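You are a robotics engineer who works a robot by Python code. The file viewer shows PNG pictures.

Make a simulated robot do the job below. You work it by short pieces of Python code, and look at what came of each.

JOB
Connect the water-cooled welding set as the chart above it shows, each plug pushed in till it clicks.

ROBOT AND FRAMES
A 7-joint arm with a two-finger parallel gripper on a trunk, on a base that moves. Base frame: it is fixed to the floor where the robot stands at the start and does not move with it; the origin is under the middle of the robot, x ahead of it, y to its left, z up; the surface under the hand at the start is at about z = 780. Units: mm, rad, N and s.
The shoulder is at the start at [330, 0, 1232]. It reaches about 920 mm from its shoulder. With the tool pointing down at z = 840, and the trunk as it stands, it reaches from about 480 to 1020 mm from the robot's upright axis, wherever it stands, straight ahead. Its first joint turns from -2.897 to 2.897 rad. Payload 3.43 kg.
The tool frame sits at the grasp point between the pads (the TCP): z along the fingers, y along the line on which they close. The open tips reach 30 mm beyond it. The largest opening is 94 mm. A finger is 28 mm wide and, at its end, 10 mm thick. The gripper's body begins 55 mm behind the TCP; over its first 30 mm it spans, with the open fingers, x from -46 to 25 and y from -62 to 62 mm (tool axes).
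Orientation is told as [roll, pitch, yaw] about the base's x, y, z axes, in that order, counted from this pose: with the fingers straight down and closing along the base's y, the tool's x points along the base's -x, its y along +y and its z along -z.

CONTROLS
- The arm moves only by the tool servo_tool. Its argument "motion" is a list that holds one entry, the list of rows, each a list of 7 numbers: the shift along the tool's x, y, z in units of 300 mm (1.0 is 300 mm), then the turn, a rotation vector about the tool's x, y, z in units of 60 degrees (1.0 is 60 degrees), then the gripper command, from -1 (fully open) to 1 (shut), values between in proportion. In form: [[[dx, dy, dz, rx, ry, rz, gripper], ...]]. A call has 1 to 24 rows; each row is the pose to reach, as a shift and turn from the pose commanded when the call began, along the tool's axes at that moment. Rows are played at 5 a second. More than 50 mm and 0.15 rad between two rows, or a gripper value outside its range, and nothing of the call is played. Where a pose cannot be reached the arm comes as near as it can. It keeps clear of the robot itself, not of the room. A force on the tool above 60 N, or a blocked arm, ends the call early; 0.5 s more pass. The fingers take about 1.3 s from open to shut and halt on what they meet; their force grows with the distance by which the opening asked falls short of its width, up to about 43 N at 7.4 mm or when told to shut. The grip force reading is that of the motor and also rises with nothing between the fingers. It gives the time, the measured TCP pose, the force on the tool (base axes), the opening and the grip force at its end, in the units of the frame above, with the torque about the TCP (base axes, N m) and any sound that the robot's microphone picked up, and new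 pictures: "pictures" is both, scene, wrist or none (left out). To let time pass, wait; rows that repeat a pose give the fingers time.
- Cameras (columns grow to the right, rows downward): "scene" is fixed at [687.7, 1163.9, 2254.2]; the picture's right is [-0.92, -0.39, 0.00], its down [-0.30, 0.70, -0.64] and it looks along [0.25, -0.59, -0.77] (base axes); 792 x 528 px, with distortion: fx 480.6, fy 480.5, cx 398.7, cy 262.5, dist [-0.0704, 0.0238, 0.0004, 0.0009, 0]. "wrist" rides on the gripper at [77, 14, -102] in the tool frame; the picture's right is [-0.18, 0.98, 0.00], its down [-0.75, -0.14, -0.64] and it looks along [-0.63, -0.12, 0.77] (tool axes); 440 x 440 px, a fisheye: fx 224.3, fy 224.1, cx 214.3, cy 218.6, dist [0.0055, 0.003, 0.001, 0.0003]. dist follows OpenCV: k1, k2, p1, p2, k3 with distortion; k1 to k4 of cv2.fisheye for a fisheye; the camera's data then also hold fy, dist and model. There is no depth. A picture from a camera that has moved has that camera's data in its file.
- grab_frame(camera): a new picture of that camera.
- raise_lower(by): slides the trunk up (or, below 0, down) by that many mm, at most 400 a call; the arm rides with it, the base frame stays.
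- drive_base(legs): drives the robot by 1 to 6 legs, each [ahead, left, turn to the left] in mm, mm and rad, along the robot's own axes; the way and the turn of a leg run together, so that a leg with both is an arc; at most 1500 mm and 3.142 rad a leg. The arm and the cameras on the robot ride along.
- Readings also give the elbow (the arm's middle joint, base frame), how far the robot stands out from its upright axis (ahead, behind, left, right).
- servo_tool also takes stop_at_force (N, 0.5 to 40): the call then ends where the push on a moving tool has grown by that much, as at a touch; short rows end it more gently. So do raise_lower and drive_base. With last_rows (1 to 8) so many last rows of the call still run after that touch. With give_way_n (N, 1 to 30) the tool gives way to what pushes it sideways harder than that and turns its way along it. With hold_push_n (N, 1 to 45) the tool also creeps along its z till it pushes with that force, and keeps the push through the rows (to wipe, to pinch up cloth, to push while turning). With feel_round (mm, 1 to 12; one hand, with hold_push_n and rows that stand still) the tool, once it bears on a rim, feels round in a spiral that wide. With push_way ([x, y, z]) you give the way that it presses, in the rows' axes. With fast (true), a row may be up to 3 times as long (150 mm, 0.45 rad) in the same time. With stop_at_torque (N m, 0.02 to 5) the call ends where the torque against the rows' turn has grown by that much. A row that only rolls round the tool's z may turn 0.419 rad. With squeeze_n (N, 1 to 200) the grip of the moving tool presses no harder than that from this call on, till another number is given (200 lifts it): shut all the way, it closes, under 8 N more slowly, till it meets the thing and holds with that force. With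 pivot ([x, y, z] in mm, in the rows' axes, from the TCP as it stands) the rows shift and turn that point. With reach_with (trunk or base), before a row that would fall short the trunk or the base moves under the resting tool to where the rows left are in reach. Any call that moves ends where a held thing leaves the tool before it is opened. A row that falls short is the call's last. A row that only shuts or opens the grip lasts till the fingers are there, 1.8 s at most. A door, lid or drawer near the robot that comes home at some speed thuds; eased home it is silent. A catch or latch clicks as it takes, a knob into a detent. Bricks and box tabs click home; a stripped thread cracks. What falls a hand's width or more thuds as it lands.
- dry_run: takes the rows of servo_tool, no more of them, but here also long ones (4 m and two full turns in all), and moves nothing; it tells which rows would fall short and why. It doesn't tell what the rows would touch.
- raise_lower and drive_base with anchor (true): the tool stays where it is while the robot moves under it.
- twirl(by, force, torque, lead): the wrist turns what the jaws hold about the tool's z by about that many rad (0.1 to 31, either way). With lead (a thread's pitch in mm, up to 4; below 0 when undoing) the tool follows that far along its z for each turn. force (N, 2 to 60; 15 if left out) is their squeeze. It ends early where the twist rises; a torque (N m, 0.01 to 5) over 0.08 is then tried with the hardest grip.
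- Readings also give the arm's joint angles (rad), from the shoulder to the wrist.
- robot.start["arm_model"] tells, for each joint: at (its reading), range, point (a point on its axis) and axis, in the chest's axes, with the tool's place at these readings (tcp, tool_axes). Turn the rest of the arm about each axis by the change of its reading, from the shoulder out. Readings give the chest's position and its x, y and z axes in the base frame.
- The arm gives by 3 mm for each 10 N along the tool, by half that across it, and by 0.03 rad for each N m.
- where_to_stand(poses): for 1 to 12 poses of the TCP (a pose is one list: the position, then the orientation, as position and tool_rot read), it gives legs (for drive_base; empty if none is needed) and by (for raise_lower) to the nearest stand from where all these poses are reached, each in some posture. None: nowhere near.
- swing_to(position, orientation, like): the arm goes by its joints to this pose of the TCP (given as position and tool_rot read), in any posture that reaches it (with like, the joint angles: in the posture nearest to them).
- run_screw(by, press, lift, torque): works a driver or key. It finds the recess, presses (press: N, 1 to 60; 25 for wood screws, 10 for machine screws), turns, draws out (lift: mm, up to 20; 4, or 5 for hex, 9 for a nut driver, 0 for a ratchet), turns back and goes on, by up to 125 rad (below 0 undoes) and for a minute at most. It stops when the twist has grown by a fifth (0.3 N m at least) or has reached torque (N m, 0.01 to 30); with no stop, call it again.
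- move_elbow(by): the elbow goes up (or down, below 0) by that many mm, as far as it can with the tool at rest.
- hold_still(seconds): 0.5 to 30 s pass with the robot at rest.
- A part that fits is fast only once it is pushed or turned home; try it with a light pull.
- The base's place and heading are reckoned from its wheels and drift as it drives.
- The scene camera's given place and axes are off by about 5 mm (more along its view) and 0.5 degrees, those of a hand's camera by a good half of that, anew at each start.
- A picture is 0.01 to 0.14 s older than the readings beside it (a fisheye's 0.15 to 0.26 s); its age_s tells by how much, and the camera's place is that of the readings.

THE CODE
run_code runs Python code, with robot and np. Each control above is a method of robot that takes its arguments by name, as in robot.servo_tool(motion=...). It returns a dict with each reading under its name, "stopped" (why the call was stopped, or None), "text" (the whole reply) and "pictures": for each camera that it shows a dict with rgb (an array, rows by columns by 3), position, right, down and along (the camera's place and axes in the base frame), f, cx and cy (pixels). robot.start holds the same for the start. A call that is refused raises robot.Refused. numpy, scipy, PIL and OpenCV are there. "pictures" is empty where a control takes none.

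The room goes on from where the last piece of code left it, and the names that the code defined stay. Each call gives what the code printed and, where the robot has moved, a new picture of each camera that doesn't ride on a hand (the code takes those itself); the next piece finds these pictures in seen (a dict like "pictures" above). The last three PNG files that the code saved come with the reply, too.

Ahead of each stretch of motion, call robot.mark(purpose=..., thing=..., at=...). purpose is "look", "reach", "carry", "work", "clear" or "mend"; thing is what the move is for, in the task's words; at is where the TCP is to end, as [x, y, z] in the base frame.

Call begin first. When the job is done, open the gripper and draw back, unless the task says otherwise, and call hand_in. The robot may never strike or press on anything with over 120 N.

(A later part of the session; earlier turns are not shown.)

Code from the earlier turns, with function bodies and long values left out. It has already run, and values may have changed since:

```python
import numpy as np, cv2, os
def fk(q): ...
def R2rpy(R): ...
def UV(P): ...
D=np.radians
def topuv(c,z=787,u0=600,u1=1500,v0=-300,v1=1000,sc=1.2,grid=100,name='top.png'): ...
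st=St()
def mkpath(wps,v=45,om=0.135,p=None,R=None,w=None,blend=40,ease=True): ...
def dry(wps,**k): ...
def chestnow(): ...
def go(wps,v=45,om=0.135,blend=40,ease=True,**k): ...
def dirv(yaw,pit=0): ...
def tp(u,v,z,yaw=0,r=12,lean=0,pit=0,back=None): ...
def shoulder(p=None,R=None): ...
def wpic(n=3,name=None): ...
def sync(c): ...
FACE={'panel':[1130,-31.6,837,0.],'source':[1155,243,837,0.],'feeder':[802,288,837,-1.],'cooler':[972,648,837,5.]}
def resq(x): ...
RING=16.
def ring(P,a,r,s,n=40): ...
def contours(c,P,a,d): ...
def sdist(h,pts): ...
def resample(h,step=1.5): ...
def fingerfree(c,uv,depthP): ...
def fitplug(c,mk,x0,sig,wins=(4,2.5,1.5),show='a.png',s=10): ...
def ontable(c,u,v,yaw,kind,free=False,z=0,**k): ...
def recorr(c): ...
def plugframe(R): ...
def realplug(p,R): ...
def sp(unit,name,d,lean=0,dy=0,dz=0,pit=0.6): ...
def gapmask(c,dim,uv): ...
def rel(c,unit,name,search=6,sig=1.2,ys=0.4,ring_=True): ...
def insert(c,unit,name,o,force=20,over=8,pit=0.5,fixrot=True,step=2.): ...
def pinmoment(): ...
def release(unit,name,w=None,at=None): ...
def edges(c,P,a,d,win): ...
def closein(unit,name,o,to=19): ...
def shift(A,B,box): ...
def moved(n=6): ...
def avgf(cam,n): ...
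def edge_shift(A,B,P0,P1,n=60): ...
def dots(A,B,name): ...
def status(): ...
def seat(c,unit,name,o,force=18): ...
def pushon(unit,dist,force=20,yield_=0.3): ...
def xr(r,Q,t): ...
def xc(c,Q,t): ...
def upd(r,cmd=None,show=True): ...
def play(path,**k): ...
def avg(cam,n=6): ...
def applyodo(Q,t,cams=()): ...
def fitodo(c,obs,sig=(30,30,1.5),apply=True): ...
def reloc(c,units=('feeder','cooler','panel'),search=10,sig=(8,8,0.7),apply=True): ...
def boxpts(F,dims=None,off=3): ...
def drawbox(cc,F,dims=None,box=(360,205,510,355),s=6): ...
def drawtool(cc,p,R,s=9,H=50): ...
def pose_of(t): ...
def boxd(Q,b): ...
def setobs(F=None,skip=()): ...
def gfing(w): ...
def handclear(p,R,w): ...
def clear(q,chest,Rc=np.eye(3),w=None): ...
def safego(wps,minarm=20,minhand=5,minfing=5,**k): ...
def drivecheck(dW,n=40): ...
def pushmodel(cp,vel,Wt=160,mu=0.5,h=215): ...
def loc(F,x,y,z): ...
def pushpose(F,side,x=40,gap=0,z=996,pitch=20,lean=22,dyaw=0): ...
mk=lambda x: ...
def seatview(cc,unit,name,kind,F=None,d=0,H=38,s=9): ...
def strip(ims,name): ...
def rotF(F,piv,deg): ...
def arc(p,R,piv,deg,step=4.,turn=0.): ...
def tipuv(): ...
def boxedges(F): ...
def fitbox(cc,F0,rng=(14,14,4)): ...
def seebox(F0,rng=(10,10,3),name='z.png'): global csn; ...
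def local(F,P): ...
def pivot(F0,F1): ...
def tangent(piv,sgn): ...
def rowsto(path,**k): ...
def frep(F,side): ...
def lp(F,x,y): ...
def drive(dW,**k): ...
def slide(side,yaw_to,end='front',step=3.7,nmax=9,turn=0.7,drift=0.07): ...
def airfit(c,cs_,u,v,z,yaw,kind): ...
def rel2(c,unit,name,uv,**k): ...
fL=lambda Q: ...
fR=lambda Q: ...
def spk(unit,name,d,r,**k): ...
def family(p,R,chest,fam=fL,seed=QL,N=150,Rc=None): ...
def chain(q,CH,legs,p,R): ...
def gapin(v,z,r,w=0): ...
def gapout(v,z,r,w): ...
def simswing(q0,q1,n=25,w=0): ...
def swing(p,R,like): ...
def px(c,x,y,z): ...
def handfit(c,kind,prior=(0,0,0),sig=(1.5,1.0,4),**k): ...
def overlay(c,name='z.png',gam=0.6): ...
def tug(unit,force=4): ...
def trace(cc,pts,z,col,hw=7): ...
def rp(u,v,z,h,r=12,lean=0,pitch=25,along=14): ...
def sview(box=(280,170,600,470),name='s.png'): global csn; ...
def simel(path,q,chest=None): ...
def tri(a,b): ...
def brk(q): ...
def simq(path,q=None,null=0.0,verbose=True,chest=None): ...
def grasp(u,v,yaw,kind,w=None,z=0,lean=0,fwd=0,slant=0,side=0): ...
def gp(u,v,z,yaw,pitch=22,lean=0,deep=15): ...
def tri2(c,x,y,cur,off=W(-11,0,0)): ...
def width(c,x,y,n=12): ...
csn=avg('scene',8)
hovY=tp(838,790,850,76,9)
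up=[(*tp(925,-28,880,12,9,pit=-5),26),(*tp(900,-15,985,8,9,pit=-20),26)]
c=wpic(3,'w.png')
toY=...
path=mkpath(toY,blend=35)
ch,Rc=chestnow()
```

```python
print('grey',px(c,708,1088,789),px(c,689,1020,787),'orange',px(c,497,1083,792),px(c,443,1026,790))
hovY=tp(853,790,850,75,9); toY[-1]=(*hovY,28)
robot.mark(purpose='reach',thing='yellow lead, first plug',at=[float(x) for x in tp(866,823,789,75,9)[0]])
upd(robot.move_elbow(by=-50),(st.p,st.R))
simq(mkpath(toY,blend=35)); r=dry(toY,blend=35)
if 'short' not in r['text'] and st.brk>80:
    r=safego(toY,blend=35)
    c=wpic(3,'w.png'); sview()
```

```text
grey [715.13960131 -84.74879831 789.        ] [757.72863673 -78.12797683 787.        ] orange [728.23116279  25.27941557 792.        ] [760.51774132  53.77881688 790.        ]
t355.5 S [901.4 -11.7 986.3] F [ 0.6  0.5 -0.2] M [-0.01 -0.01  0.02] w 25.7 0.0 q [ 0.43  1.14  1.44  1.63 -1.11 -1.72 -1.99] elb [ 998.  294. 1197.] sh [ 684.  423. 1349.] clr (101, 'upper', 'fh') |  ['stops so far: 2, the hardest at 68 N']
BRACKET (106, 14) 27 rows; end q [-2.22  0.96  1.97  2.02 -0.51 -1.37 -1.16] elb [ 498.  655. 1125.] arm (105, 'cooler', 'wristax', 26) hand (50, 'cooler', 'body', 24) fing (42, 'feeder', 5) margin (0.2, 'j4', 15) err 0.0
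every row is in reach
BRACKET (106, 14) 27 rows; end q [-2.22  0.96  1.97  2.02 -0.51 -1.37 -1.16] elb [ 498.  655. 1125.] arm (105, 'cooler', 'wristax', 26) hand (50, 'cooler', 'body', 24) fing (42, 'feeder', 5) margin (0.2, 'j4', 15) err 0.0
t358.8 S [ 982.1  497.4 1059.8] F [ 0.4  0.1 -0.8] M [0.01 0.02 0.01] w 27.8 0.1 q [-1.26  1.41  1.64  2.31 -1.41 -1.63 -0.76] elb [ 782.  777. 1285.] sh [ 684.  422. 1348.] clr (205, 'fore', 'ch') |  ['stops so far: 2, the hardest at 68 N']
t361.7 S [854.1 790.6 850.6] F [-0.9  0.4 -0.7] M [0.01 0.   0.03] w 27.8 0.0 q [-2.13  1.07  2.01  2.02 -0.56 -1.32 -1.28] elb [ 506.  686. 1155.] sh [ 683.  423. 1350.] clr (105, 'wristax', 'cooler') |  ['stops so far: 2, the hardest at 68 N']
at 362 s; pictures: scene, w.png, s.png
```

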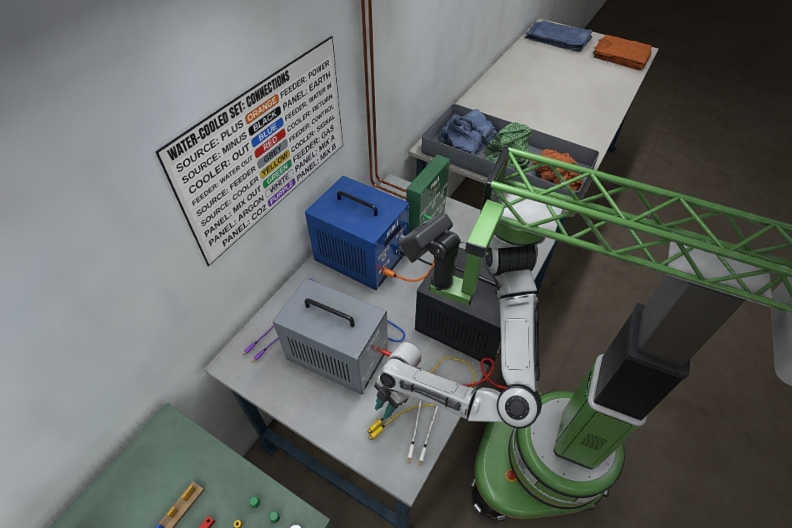

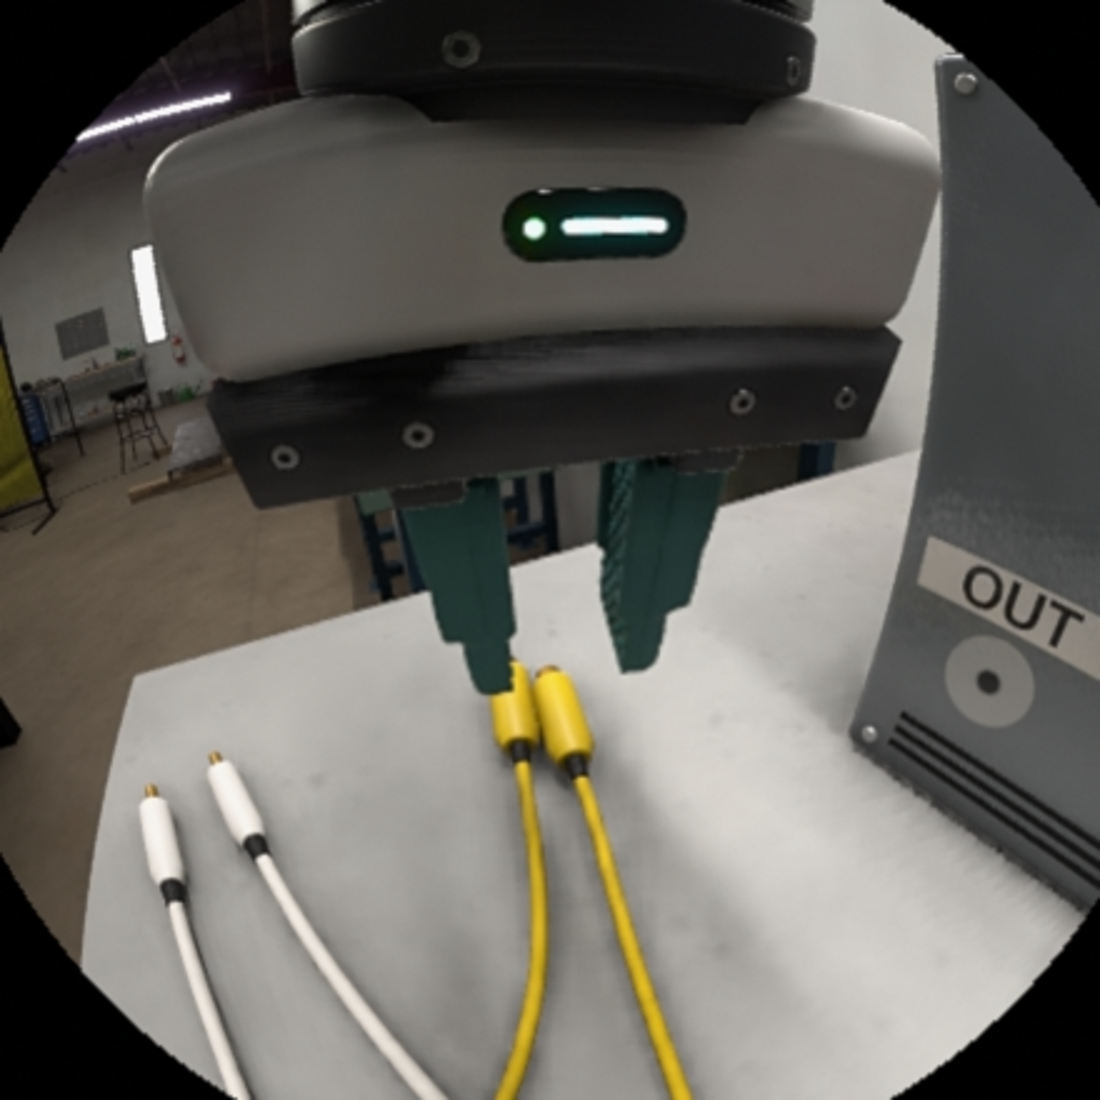

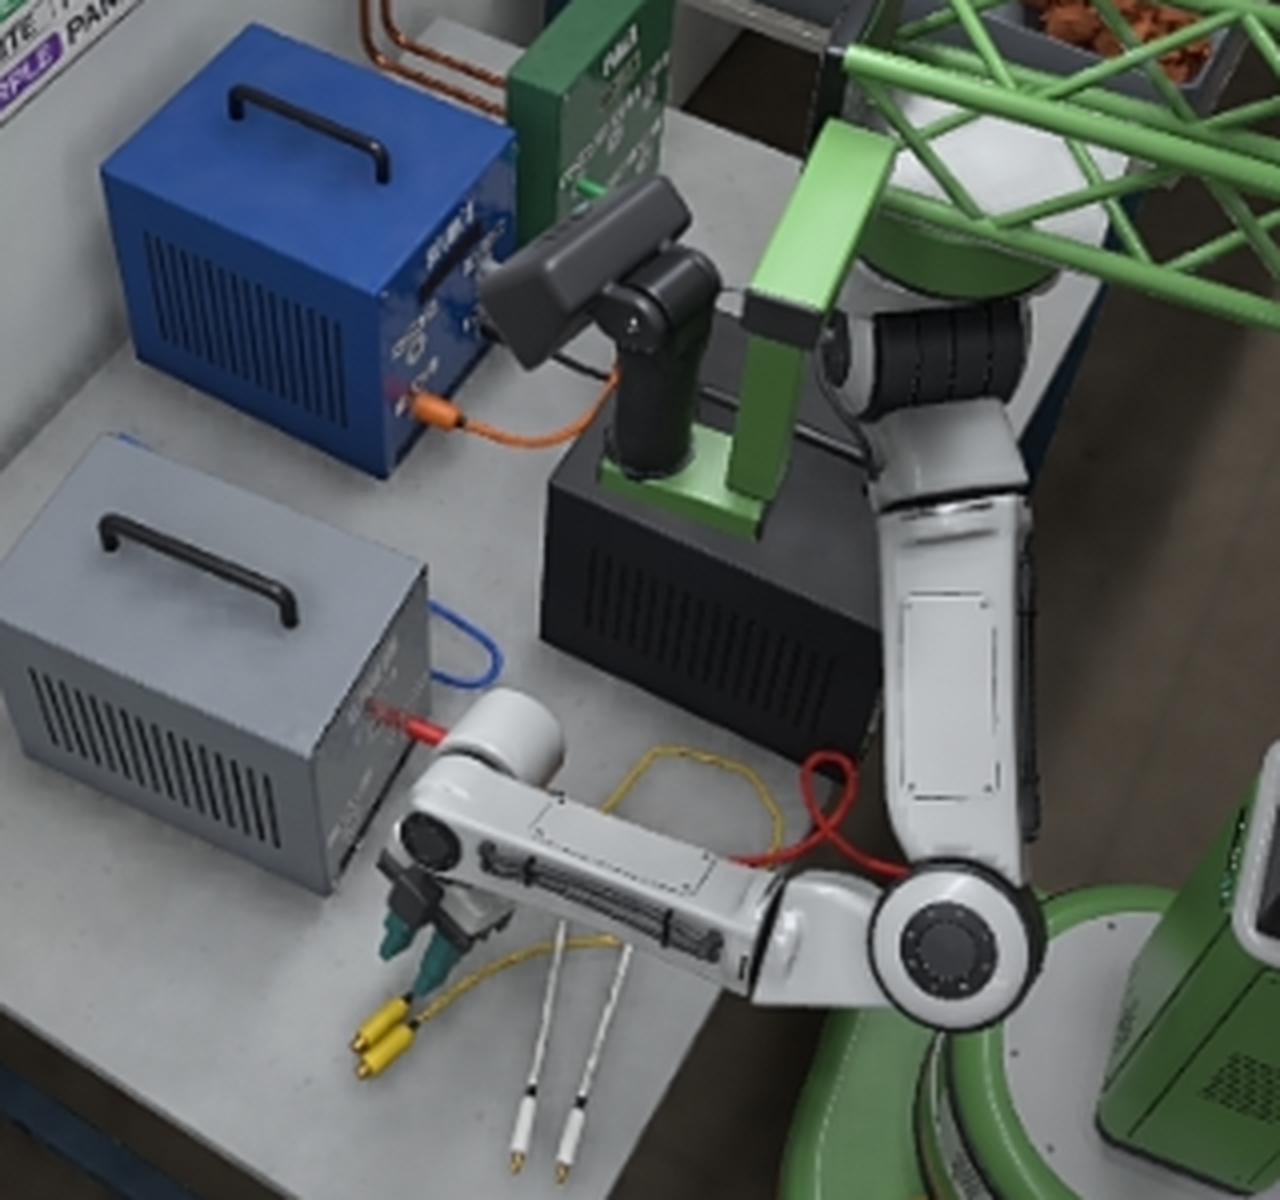

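```python
a=px(c,549,678,789); xA,imA=ontable(c,a[0]-1,a[1]-4,76,'sig'); imA.save('a.png')
print('B boot',px(c,520,752,789),'A boot',px(c,577,767,789))
for (x,y),(x2,y2) in(((527,790),(590,800)),((534,840),(605,850)),((538,890),(621,900))): print(px(c,x,y,784).round(),px(c,x2,y2,784).round())
print('white',px(c,218,765,787),px(c,257,846,787),px(c,152,798,787),px(c,175,891,787))
reloc(c,('cooler',),search=14,apply=False)
```

```text
on table [862.4 820.2  78.3  -2. ] rms 0.55
B boot [838.14642394 792.42251032 789.        ] A boot [853.59352849 776.10071033 789.        ]
[835. 778. 784.] [852. 764. 784.]
[828. 757. 784.] [847. 743. 784.]
[822. 739. 784.] [843. 724. 784.]
white [717.06007346 835.36712216 787.        ] [734.31413991 787.69011104 787.        ] [684.75397046 825.16918234 787.        ] [699.79058725 775.69219644 787.        ]
odo fix du,dv,deg,dz [ 8.   -1.37 -0.06  0.12] sd [1.89 1.93 0.69] chi 1.1 ['OUT']
at 362 s; pictures: a.png
```

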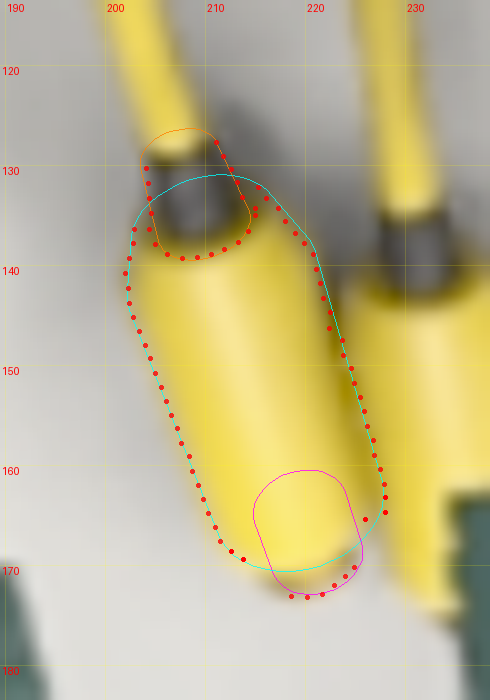

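```python
sync(c); yaw=78.3; a=dirv(yaw); b=dirv(yaw+90); p1,R1=tp(862.4,820.2,789,yaw,9); pb=p1-a*43-b*1.5
go([(pb+[0,0,30],R1,12),(pb+[0,0,12],R1,12)],v=30,blend=10)
r_=play([(pb+[0,0,dz],R1,12) for dz in (8,5,2.5,1,-0.5,-2,-3.5)],stop_at_force=2.5)
c=wpic(3,'w.png'); print(UV(c['tp2']),UV(c['tp']),UV(pb))
```

```text
t362.7 S [853.9 777.4 801.1] F [ 0.3 -0.2  0.6] M [-0.03 -0.    0.  ] w 11.8 0.0 q [-2.13  0.97  2.08  1.93 -0.44 -1.29 -1.35] elb [ 516.  668. 1124.] sh [ 683.  423. 1350.] clr (88, 'fore', 'cooler') |  ['stops so far: 2, the hardest at 68 N']
t364.7 S [856.1 778.8 787.6] F [-0.7  0.2  0.6] M [-0.01  0.03  0.  ] w 11.8 0.1 q [-2.13  0.95  2.09  1.89 -0.42 -1.26 -1.34] elb [ 522.  667. 1119.] sh [ 683.  423. 1350.] clr (84, 'fore', 'cooler') | stopped in row 7: the force on the tool changed by as much as was asked; th ['stops so far: 2, the hardest at 68 N']
[851.27976798 749.24417503 812.4358658 ] [850.14646777 749.41540318 813.2       ] [849.06536165 748.41255388 814.6       ]
at 365 s; pictures: scene, w.png
```

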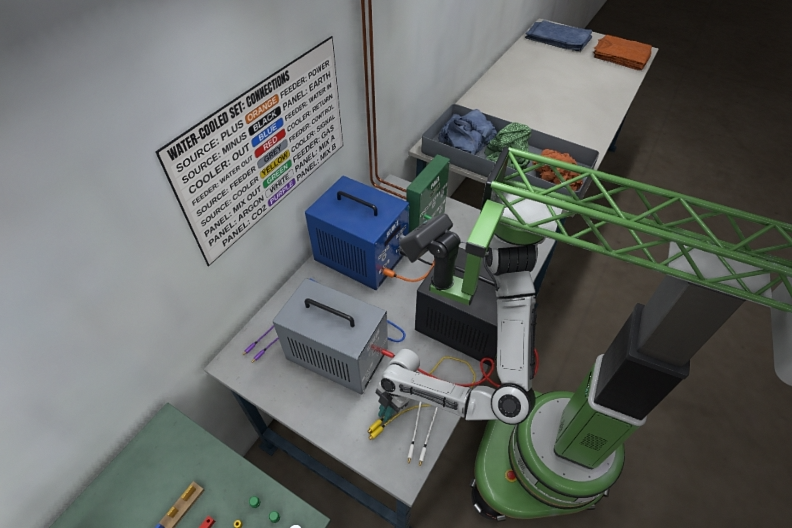

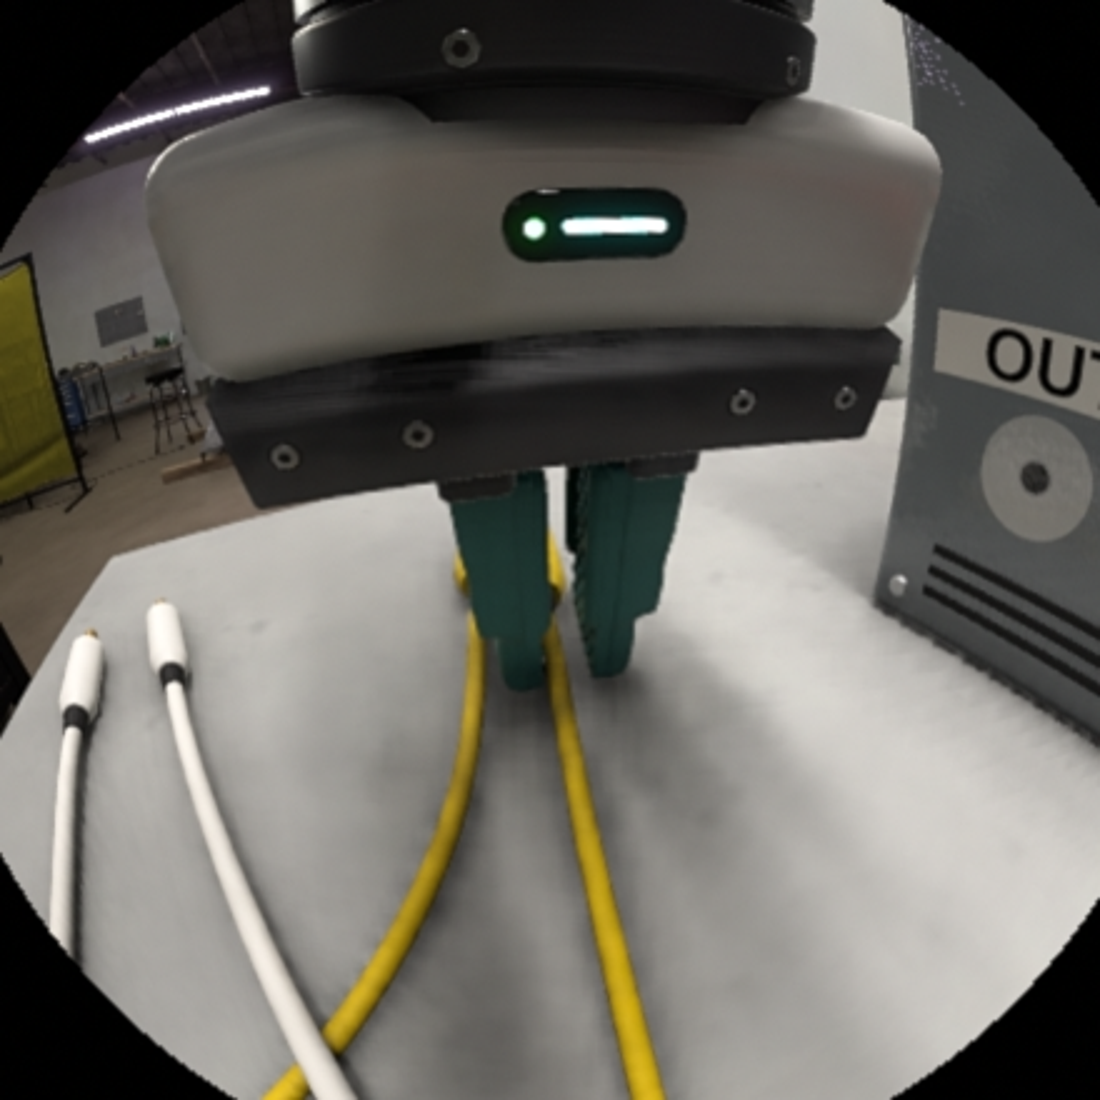

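```python
zt=st.p[2]; pb2=pb+b*3+a*6; pb2[2]=zt+0.9
play([(st.p+[0,0,0.9],R1,24),(pb2,R1,40),(pb2,R1,54),(pb2,R1,54)])
c=wpic(3,'w.png')
```

```text
t365.9 S [851.9 783.8 790.7] F [-0.3  0.3 -0.4] M [0.04 0.01 0.01] w 53.4 0.0 q [-2.14  0.96  2.09  1.89 -0.43 -1.25 -1.34] elb [ 517.  667. 1121.] sh [ 683.  423. 1350.] clr (89, 'wristax', 'cooler') |  ['mean force: [0.06, -0.21, -0.18]', 'stops so far: 2, the hardest at 68 N']
at 366 s; pictures: scene, w.png
```

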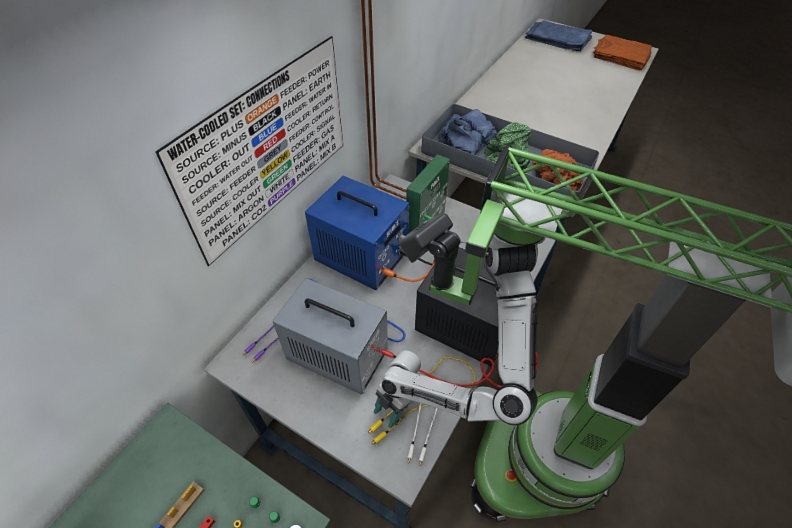

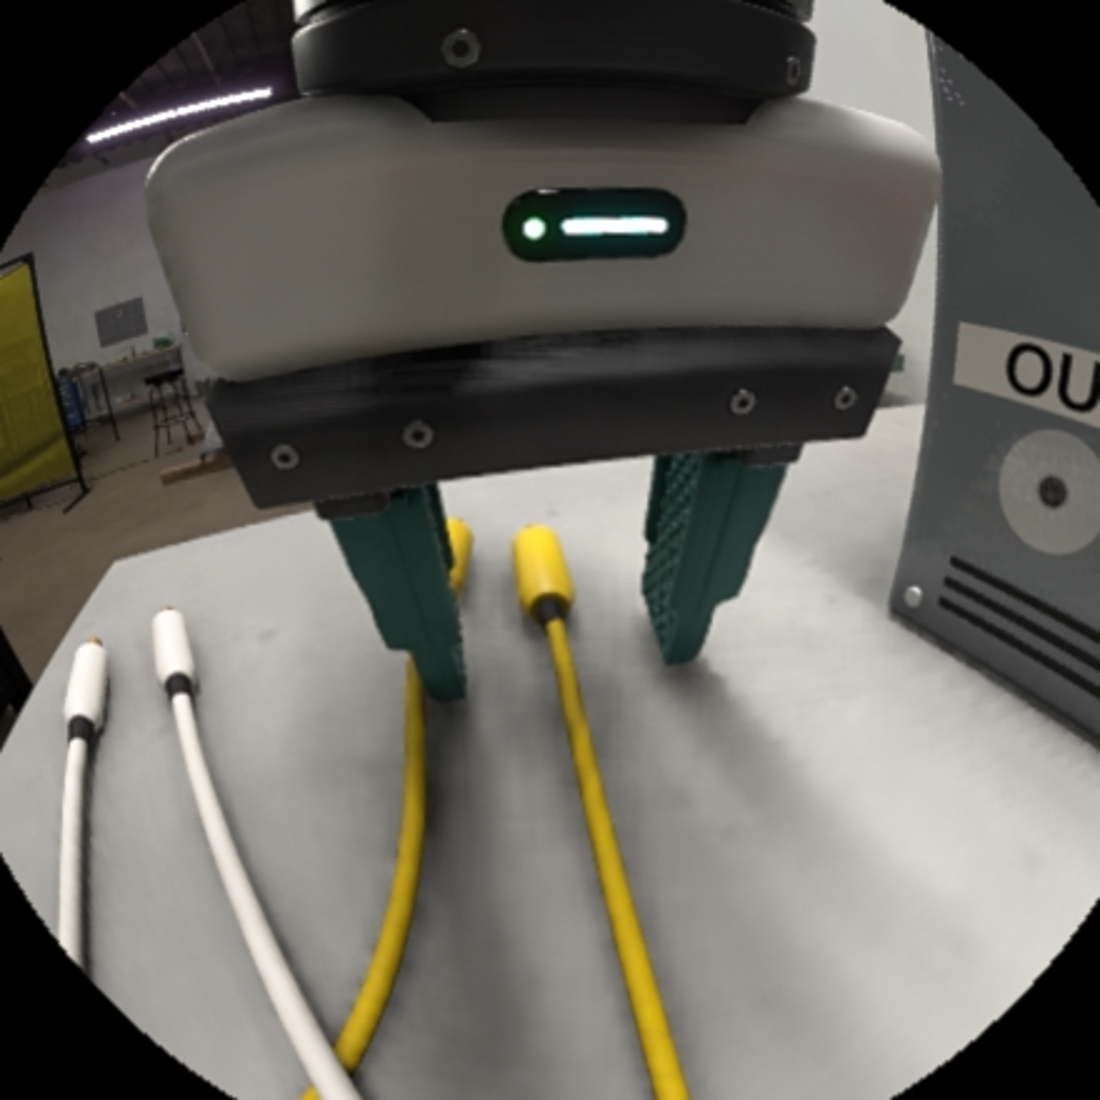

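```python
xA,imA=ontable(c,862,820,78,'sig'); sync(c)
yaw=float(np.clip(xA[2],76,80)); p1,R1=tp(xA[0],xA[1],788.6,yaw,9); p1[2]=zt+0.6
play([(st.p+(p1-st.p)*0.1,R1,38),(st.p+(p1-st.p)*0.3,R1,27),(st.p+(p1-st.p)*0.6,R1,26),(st.p+(p1-st.p)*0.9,R1,26),(p1,R1,26),(p1,R1,26)])
play([(p1,R1,0)]*3); st.held=st.r['grip_width']
c=wpic(3,'w.png'); S=UV(shoulder(c['tp2'],c['tR2'])+shoulder())/2; al=(xA[0]-S[0])*np.cos(D(yaw))+(xA[1]-S[1])*np.sin(D(yaw)); print(S,al)
st.hx,im=handfit(c,'sig',prior=(al,0.8,0),sig=(2,0.6,2))
```

```text
on table [860.8 817.   77.2  -3.4] rms 0.74
t367.4 S [861.7 816.8 787.1] F [ 0.1 -1.2  0. ] M [-0.02  0.02  0.  ] w 26.2 0.0 q [-2.08  0.97  2.03  1.78 -0.5  -1.2  -1.25] elb [ 529.  681. 1127.] sh [ 683.  423. 1350.] clr (79, 'wristax', 'cooler') |  ['stops so far: 2, the hardest at 68 N']
t368.6 S [861.8 817.  787.1] F [0.6 0.3 0.9] M [0.01 0.   0.02] w 16.3 42.6 q [-2.08  0.97  2.03  1.78 -0.5  -1.19 -1.25] elb [ 529.  681. 1127.] sh [ 683.  423. 1350.] clr (79, 'wristax', 'cooler') |  ['mean force: [-0.06, -0.37, 0.72]', 'stops so far: 2, the hardest at 68 N']
[861.75939061 817.15234818 787.12712332] -0.37925145265844984
in hand: along,up,tilt,left,yaw [ 8.2 -0.2  3.1  0.2  1.3] rms 0.89
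at 369 s; pictures: scene, w.png, a.png
```

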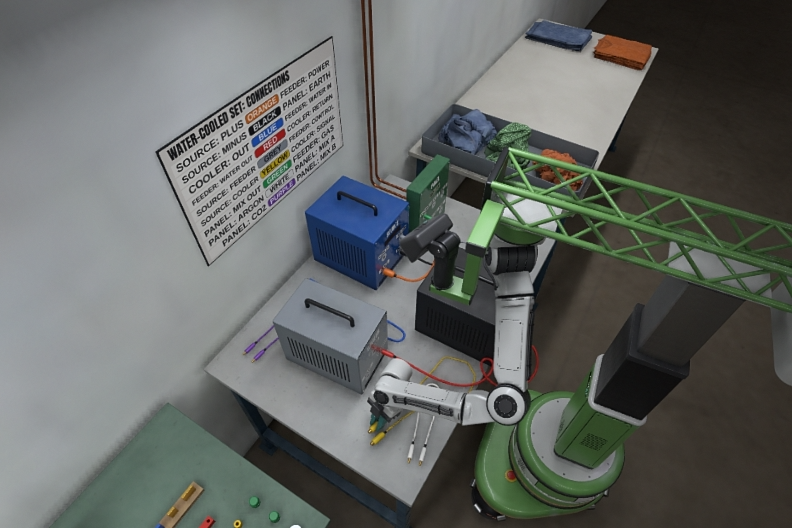

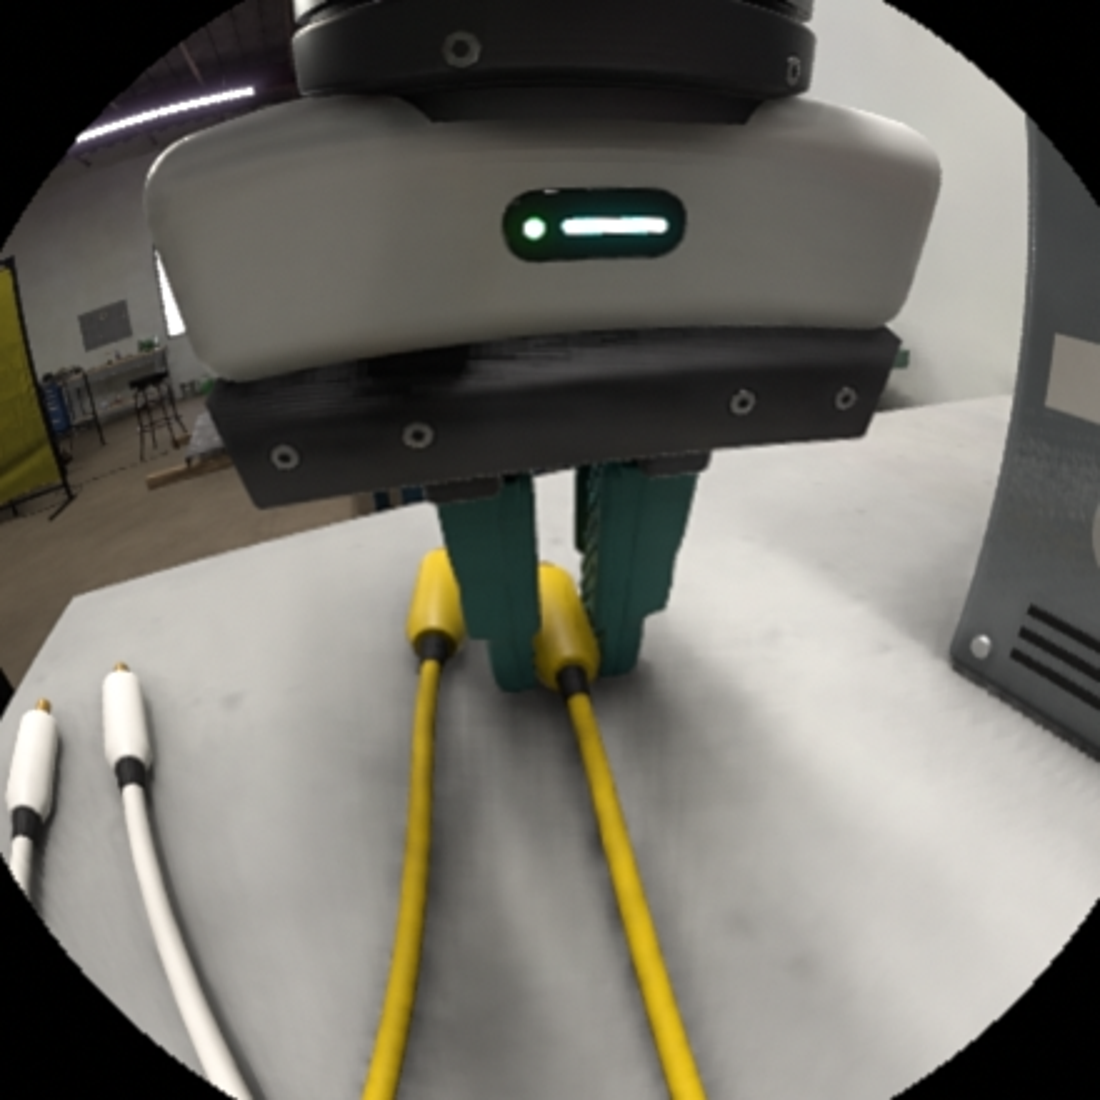

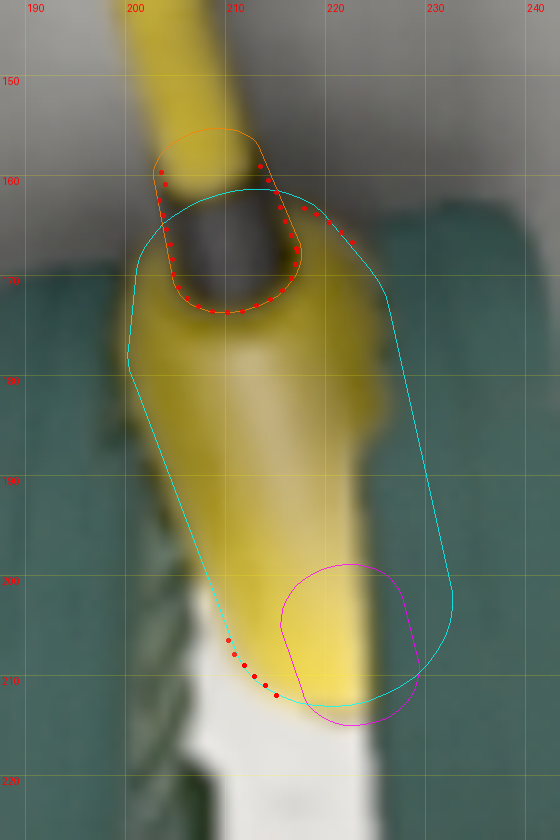

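```python
st.hx=np.array([4.2,1.3,1.0,-0.2,0.]); FACE['source']=[1152.0,242.0,839.8,0.2]
pre=sp('source','COOLER',19)
carry=[(*tp(858,806,830,74,9),0),(*tp(850,740,960,45,9,pit=-8),0),(*tp(885,600,1035,5,9,pit=-20),0),(*tp(990,490,1048,-15,9,pit=-22),0),(*tp(1078,400,1010,-15,9,pit=-15),0),(*tp(1113,312,985,0,9,pit=-10),0),(*tp(1121,302,948,0,9,pit=-9),0),(*pre,0),(*pre,0)]
simq(mkpath(carry,blend=25,v=40)); r=dry(carry,blend=25)
if 'short' not in r['text'] and st.brk>80 and st.sim[1]>=5 and st.sim[4]>=5:
    robot.mark(purpose='carry',thing='yellow plug to SOURCE: COOLER',at=[float(x) for x in pre[0]])
    r=safego(carry,blend=25,v=40)
    c=wpic(3,'w.png'); sview(); hx,im=handfit(c,'sig',prior=st.hx[:3],sig=(1.5,0.6,2),show='h.png'); o,F=rel(c,'source','COOLER')
```

```text
BRACKET (72, 12) 24 rows; end q [-0.59  1.19  1.83  1.95 -0.75 -1.39 -1.35] elb [ 962.  621. 1202.] arm (86, 'cooler', 'wristax', 0) hand (6, 'feeder', 'cam', 23) fing (29, 'source', 23) margin (0.15, 'j4', 10) err 0.0
every row is in reach
at 369 s; pictures: scene
```

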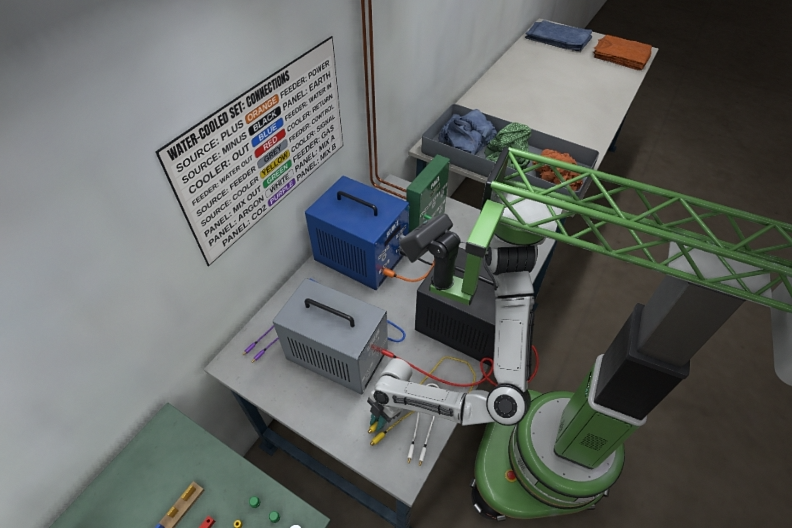

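```python
pre=sp('source','COOLER',18)
carry=[(*tp(858,806,830,74,9),0),(*tp(850,750,940,40,9,pit=-8),0),(*tp(885,610,1005,-10,9,pit=-20),0),(*tp(985,485,1015,-32,9,pit=-20),0),(*tp(1080,400,1003,-20,9,pit=-14),0),(*tp(1113,312,985,0,9,pit=-10),0),(*tp(1123,302,946,0,9,pit=-9),0),(*pre,0),(*pre,0)]
simq(mkpath(carry,blend=25,v=40)); r=dry(carry,blend=25)
if 'short' not in r['text'] and st.brk>80 and st.sim[1]>=5 and st.sim[4]>=12:
    robot.mark(purpose='carry',thing='yellow plug to SOURCE: COOLER',at=[float(x) for x in pre[0]])
    r=safego(carry,blend=25,v=40)
    c=wpic(3,'w.png'); sview(); hx,im=handfit(c,'sig',prior=st.hx[:3],sig=(1.5,0.6,2),show='h.png'); o,F=rel(c,'source','COOLER')
```

```text
BRACKET (68, 14) 26 rows; end q [-0.59  1.19  1.83  1.95 -0.75 -1.39 -1.35] elb [ 962.  621. 1203.] arm (86, 'cooler', 'wristax', 0) hand (7, 'feeder', 'cam', 25) fing (17, 'cooler', 16) margin (0.21, 'j4', 13) err 0.0
every row is in reach
at 369 s; pictures: scene
```

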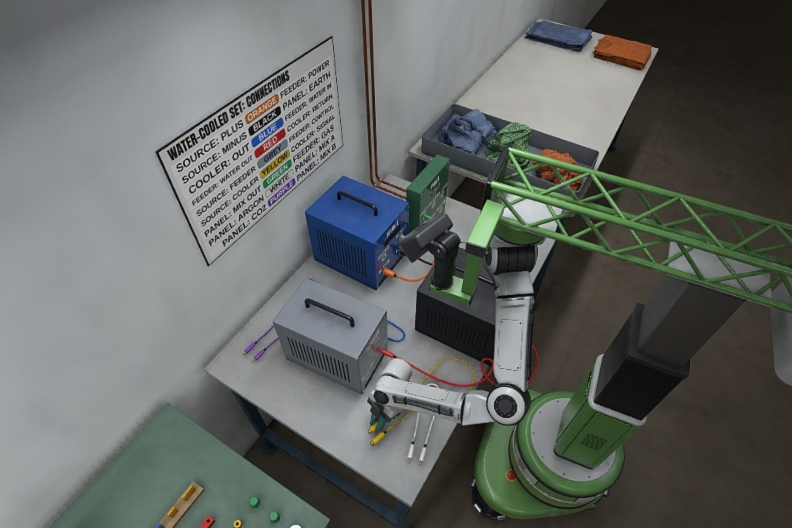

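```python
def mkc(z1,z2,y2,pit,u2=990,v2=490):
    return [(*tp(858,806,830,74,9),0),(*tp(850,750,950,45,9,pit=pit/2),0),(*tp(900,620,z1,5,9,pit=pit),0),(*tp(u2,v2,z2,y2,9,pit=pit),0),(*tp(1080,400,1010,-15,9,pit=-15),0),(*tp(1113,312,985,0,9,pit=-10),0),(*tp(1123,302,946,0,9,pit=-9),0),(*pre,0),(*pre,0)]
for a_ in((1060,1060,-15,-22),(1060,1060,-15,-30),(1070,1070,-20,-22,1020,510),(1070,1070,-20,-30,1020,510)):
    print(a_); simq(mkpath(mkc(*a_),blend=25,v=40))
```

```text
(1060, 1060, -15, -22)
BRACKET (64, 12) 24 rows; end q [-0.58  1.2   1.84  1.95 -0.76 -1.38 -1.36] elb [ 965.  620. 1208.] arm (86, 'cooler', 'wristax', 0) hand (7, 'feeder', 'cam', 23) fing (28, 'source', 23) margin (0.22, 'j4', 11) err 0.0
(1060, 1060, -15, -30)
BRACKET (64, 12) 24 rows; end q [-0.58  1.19  1.84  1.95 -0.75 -1.39 -1.35] elb [ 963.  621. 1204.] arm (86, 'cooler', 'wristax', 0) hand (7, 'feeder', 'cam', 23) fing (28, 'source', 23) margin (0.31, 'j4', 10) err 0.0
(1070, 1070, -20, -22, 1020, 510)
BRACKET (58, 12) 24 rows; end q [-0.57  1.22  1.85  1.95 -0.76 -1.37 -1.37] elb [ 967.  620. 1212.] arm (86, 'cooler', 'wristax', 0) hand (7, 'feeder', 'cam', 23) fing (28, 'source', 23) margin (0.23, 'j4', 10) err 0.0
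(1070, 1070, -20, -30, 1020, 510)
BRACKET (60, 12) 24 rows; end q [-0.58  1.2   1.84  1.95 -0.76 -1.38 -1.36] elb [ 964.  621. 1207.] arm (86, 'cooler', 'wristax', 0) hand (7, 'feeder', 'cam', 23) fing (28, 'source', 23) margin (0.31, 'j4', 10) err 0.0
at 369 s; pictures: none, as the robot has not moved
```

```python
carry=mkc(1030,1035,-22,-22,987,487)
robot.mark(purpose='carry',thing='yellow plug to SOURCE: COOLER',at=[float(x) for x in pre[0]])
r=safego(carry[:2],blend=25,v=40)
upd(robot.move_elbow(by=-65),(st.p,st.R))
simq(mkpath(carry[2:],blend=25,v=40)); r=dry(carry[2:],blend=25)
if 'short' not in r['text'] and st.brk>80 and st.sim[1]>=5 and st.sim[4]>=12:
    r=safego(carry[2:],blend=25,v=40)
    c=wpic(3,'w.png'); sview(); hx,im=handfit(c,'sig',prior=st.hx[:3],sig=(1.5,0.6,2),show='h.png'); o,F=rel(c,'source','COOLER')
```

```text
7 rows; end q [-2.1   1.37  1.93  2.15 -1.06 -1.25 -0.8 ] elb [ 485.  727. 1265.] arm (85, 'cooler', 'wristax', 0) hand (49, 'cooler', 'body', 3) fing (86, 'cooler', 0) margin (0.41, 'j4', 6) err 0.0
t370.5 S [850.1 750.8 948.9] F [-0.4 -0.1 -1.1] M [ 0.05 -0.01  0.  ] w 16.3 42.4 q [-2.11  1.37  1.93  2.15 -1.06 -1.26 -0.79] elb [ 487.  727. 1263.] sh [ 683.  423. 1350.] clr (188, 'wristax', 'cooler') |  ['stops so far: 2, the hardest at 68 N']
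t371.3 S [850.3 751.2 948.9] F [-0.4 -0.1 -0.7] M [ 0.   -0.01  0.03] w 16.3 43.3 q [-2.2   1.18  1.83  2.15 -0.99 -1.44 -0.66] elb [ 474.  695. 1199.] sh [ 684.  424. 1352.] clr (188, 'wristax', 'cooler') |  ['stops so far: 2, the hardest at 68 N']
BRACKET (109, 7) 19 rows; end q [-0.66  1.    1.72  1.96 -0.64 -1.52 -1.18] elb [ 925.  619. 1147.] arm (67, 'cooler', 'elb', 18) hand (7, 'feeder', 'cam', 18) fing (28, 'source', 18) margin (0.23, 'j4', 6) err 0.0
every row is in reach
BRACKET (109, 7) 19 rows; end q [-0.66  1.    1.72  1.96 -0.64 -1.52 -1.18] elb [ 925.  619. 1147.] arm (67, 'cooler', 'elb', 18) hand (7, 'feeder', 'cam', 18) fing (28, 'source', 18) margin (0.23, 'j4', 6) err 0.0
t375.5 S [1129.   300.5  916.1] F [-0.2  0.4 -0.2] M [ 0.03 -0.01 -0.02] w 16.3 43.3 q [-0.66  1.    1.71  1.96 -0.65 -1.52 -1.17] elb [ 925.  619. 1143.] sh [ 684.  423. 1350.] clr (64, 'elb', 'cooler') |  ['stops so far: 2, the hardest at 68 N']
in hand: along,up,tilt,left,yaw [ 7.3  0.9  6.8 -0.6  0.5] rms 0.81
rel: shoulder before, tip left, tip up [17.4 -0.7  0.3] yaw,pitch [-0.3  0.4] face [1151.5  242.4  837.5    0.3] [] 8 edge pts, chi 5.0
at 376 s; pictures: scene, s.png, h.png, a.png
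```

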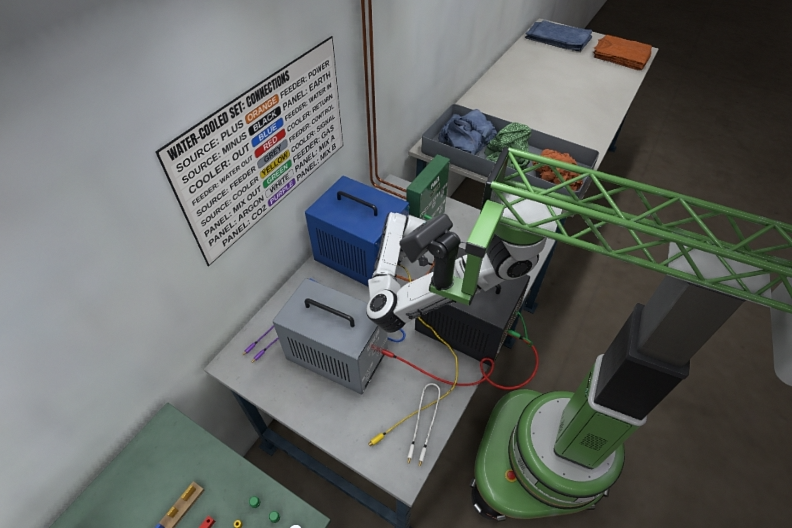

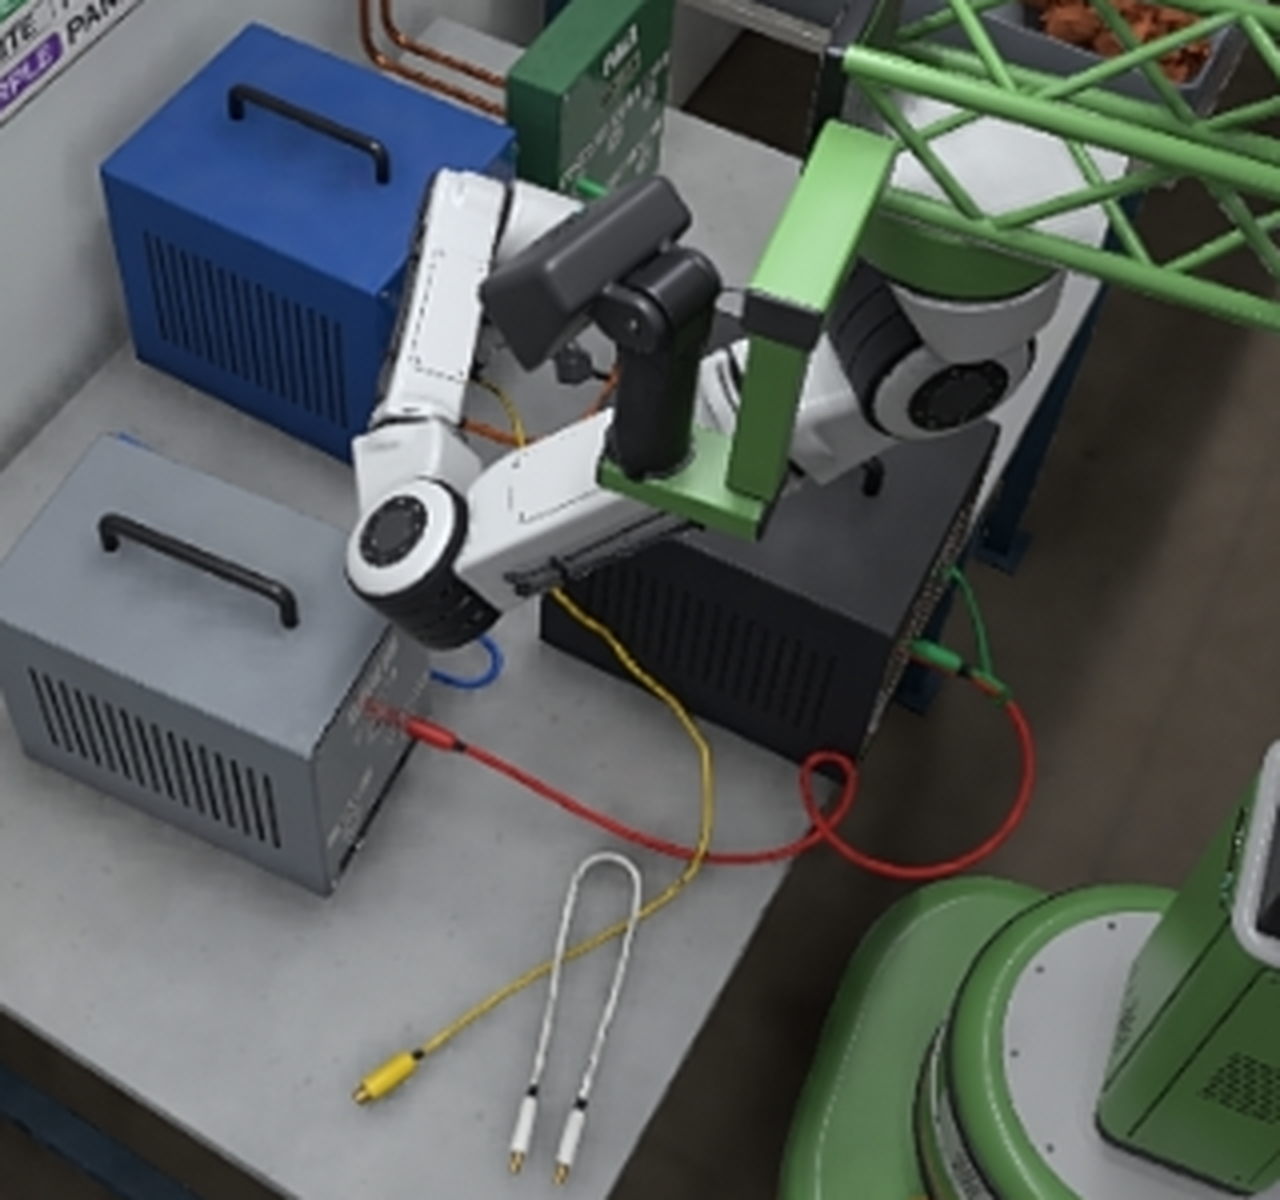

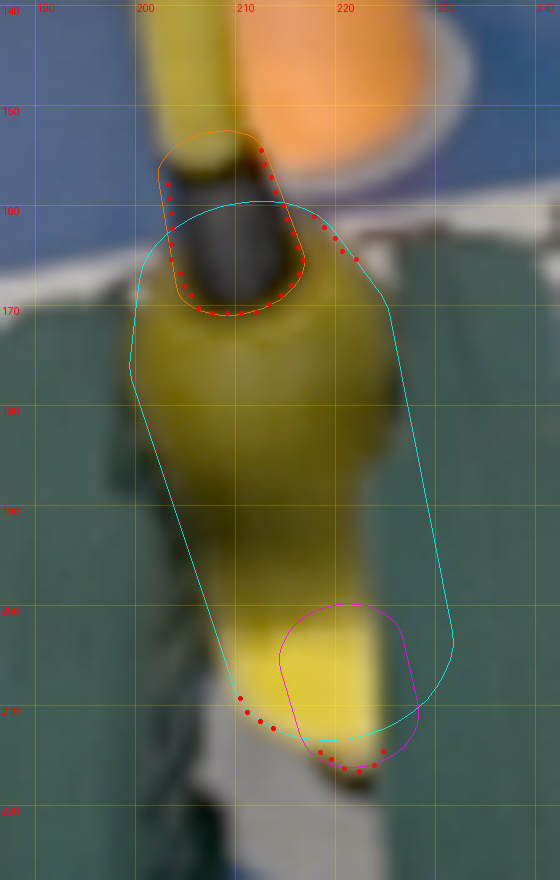

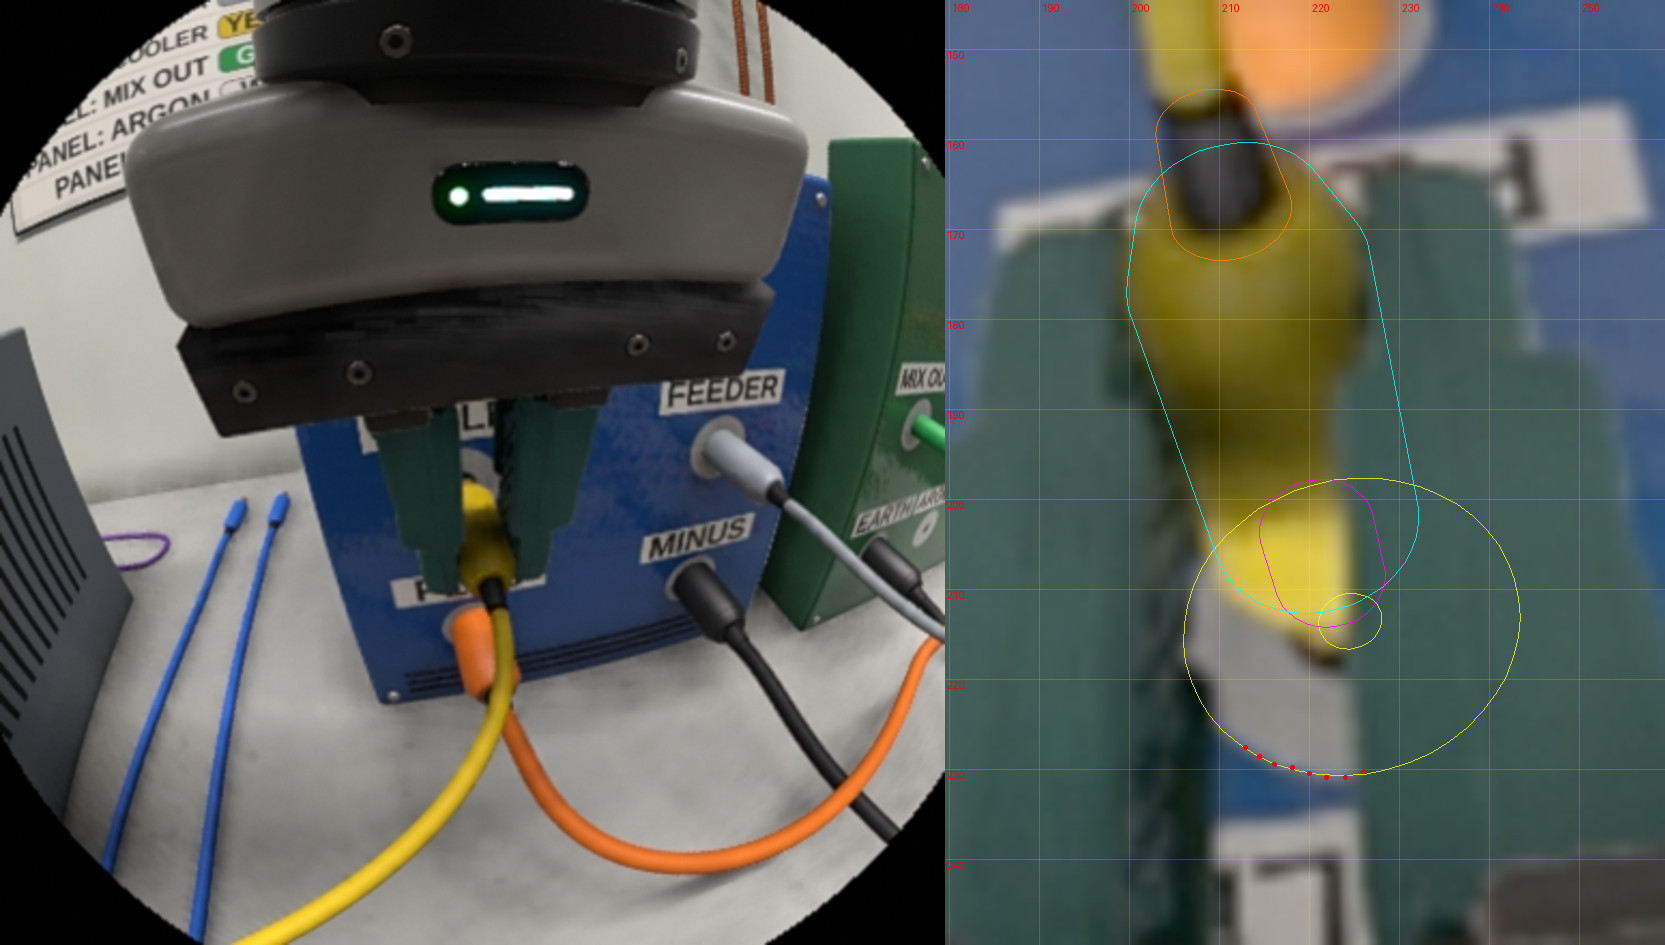

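```python
st.hx,im=handfit(c,'sig',prior=(4.3,2.3,5),sig=(0.4,1,3),show='h.png'); print(UV(c['tp2']),UV(c['tp']),UV(st.p), np.degrees(R2rpy(c['tR2'])),np.degrees(R2rpy(c['tR'])),np.degrees(R2rpy(st.R)))
print(RING)
ims=[]
for F_ in ([1151.5,242.4,837.5,0.3],[1148.6,242.4,839.8,0.3]):
    ims.append(strip([seatview(c,'source','FEEDER','sig',F=F_,H=30,s=8),seatview(c,'source','MINUS','big',F=F_,H=30,s=8),seatview(c,'source','PLUS','or',F=F_,H=30,s=8)],'b.png' if ims else 'a.png'))
```

```text
in hand: along,up,tilt,left,yaw [ 4.7  2.   5.2 -0.7  0. ] rms 0.84
[1099.93620068  301.94982828  942.33360652] [1099.25178333  300.58169036  942.        ] [1099.76100689  301.91801693  944.33816693] [ -0.32698262 -21.4012107   -8.11537521] [ -0.34377468 -21.37132576  -7.98075052] [  0.         -21.6         -8.01920925]
16.0
at 376 s; pictures: h.png, a.png, b.png
```

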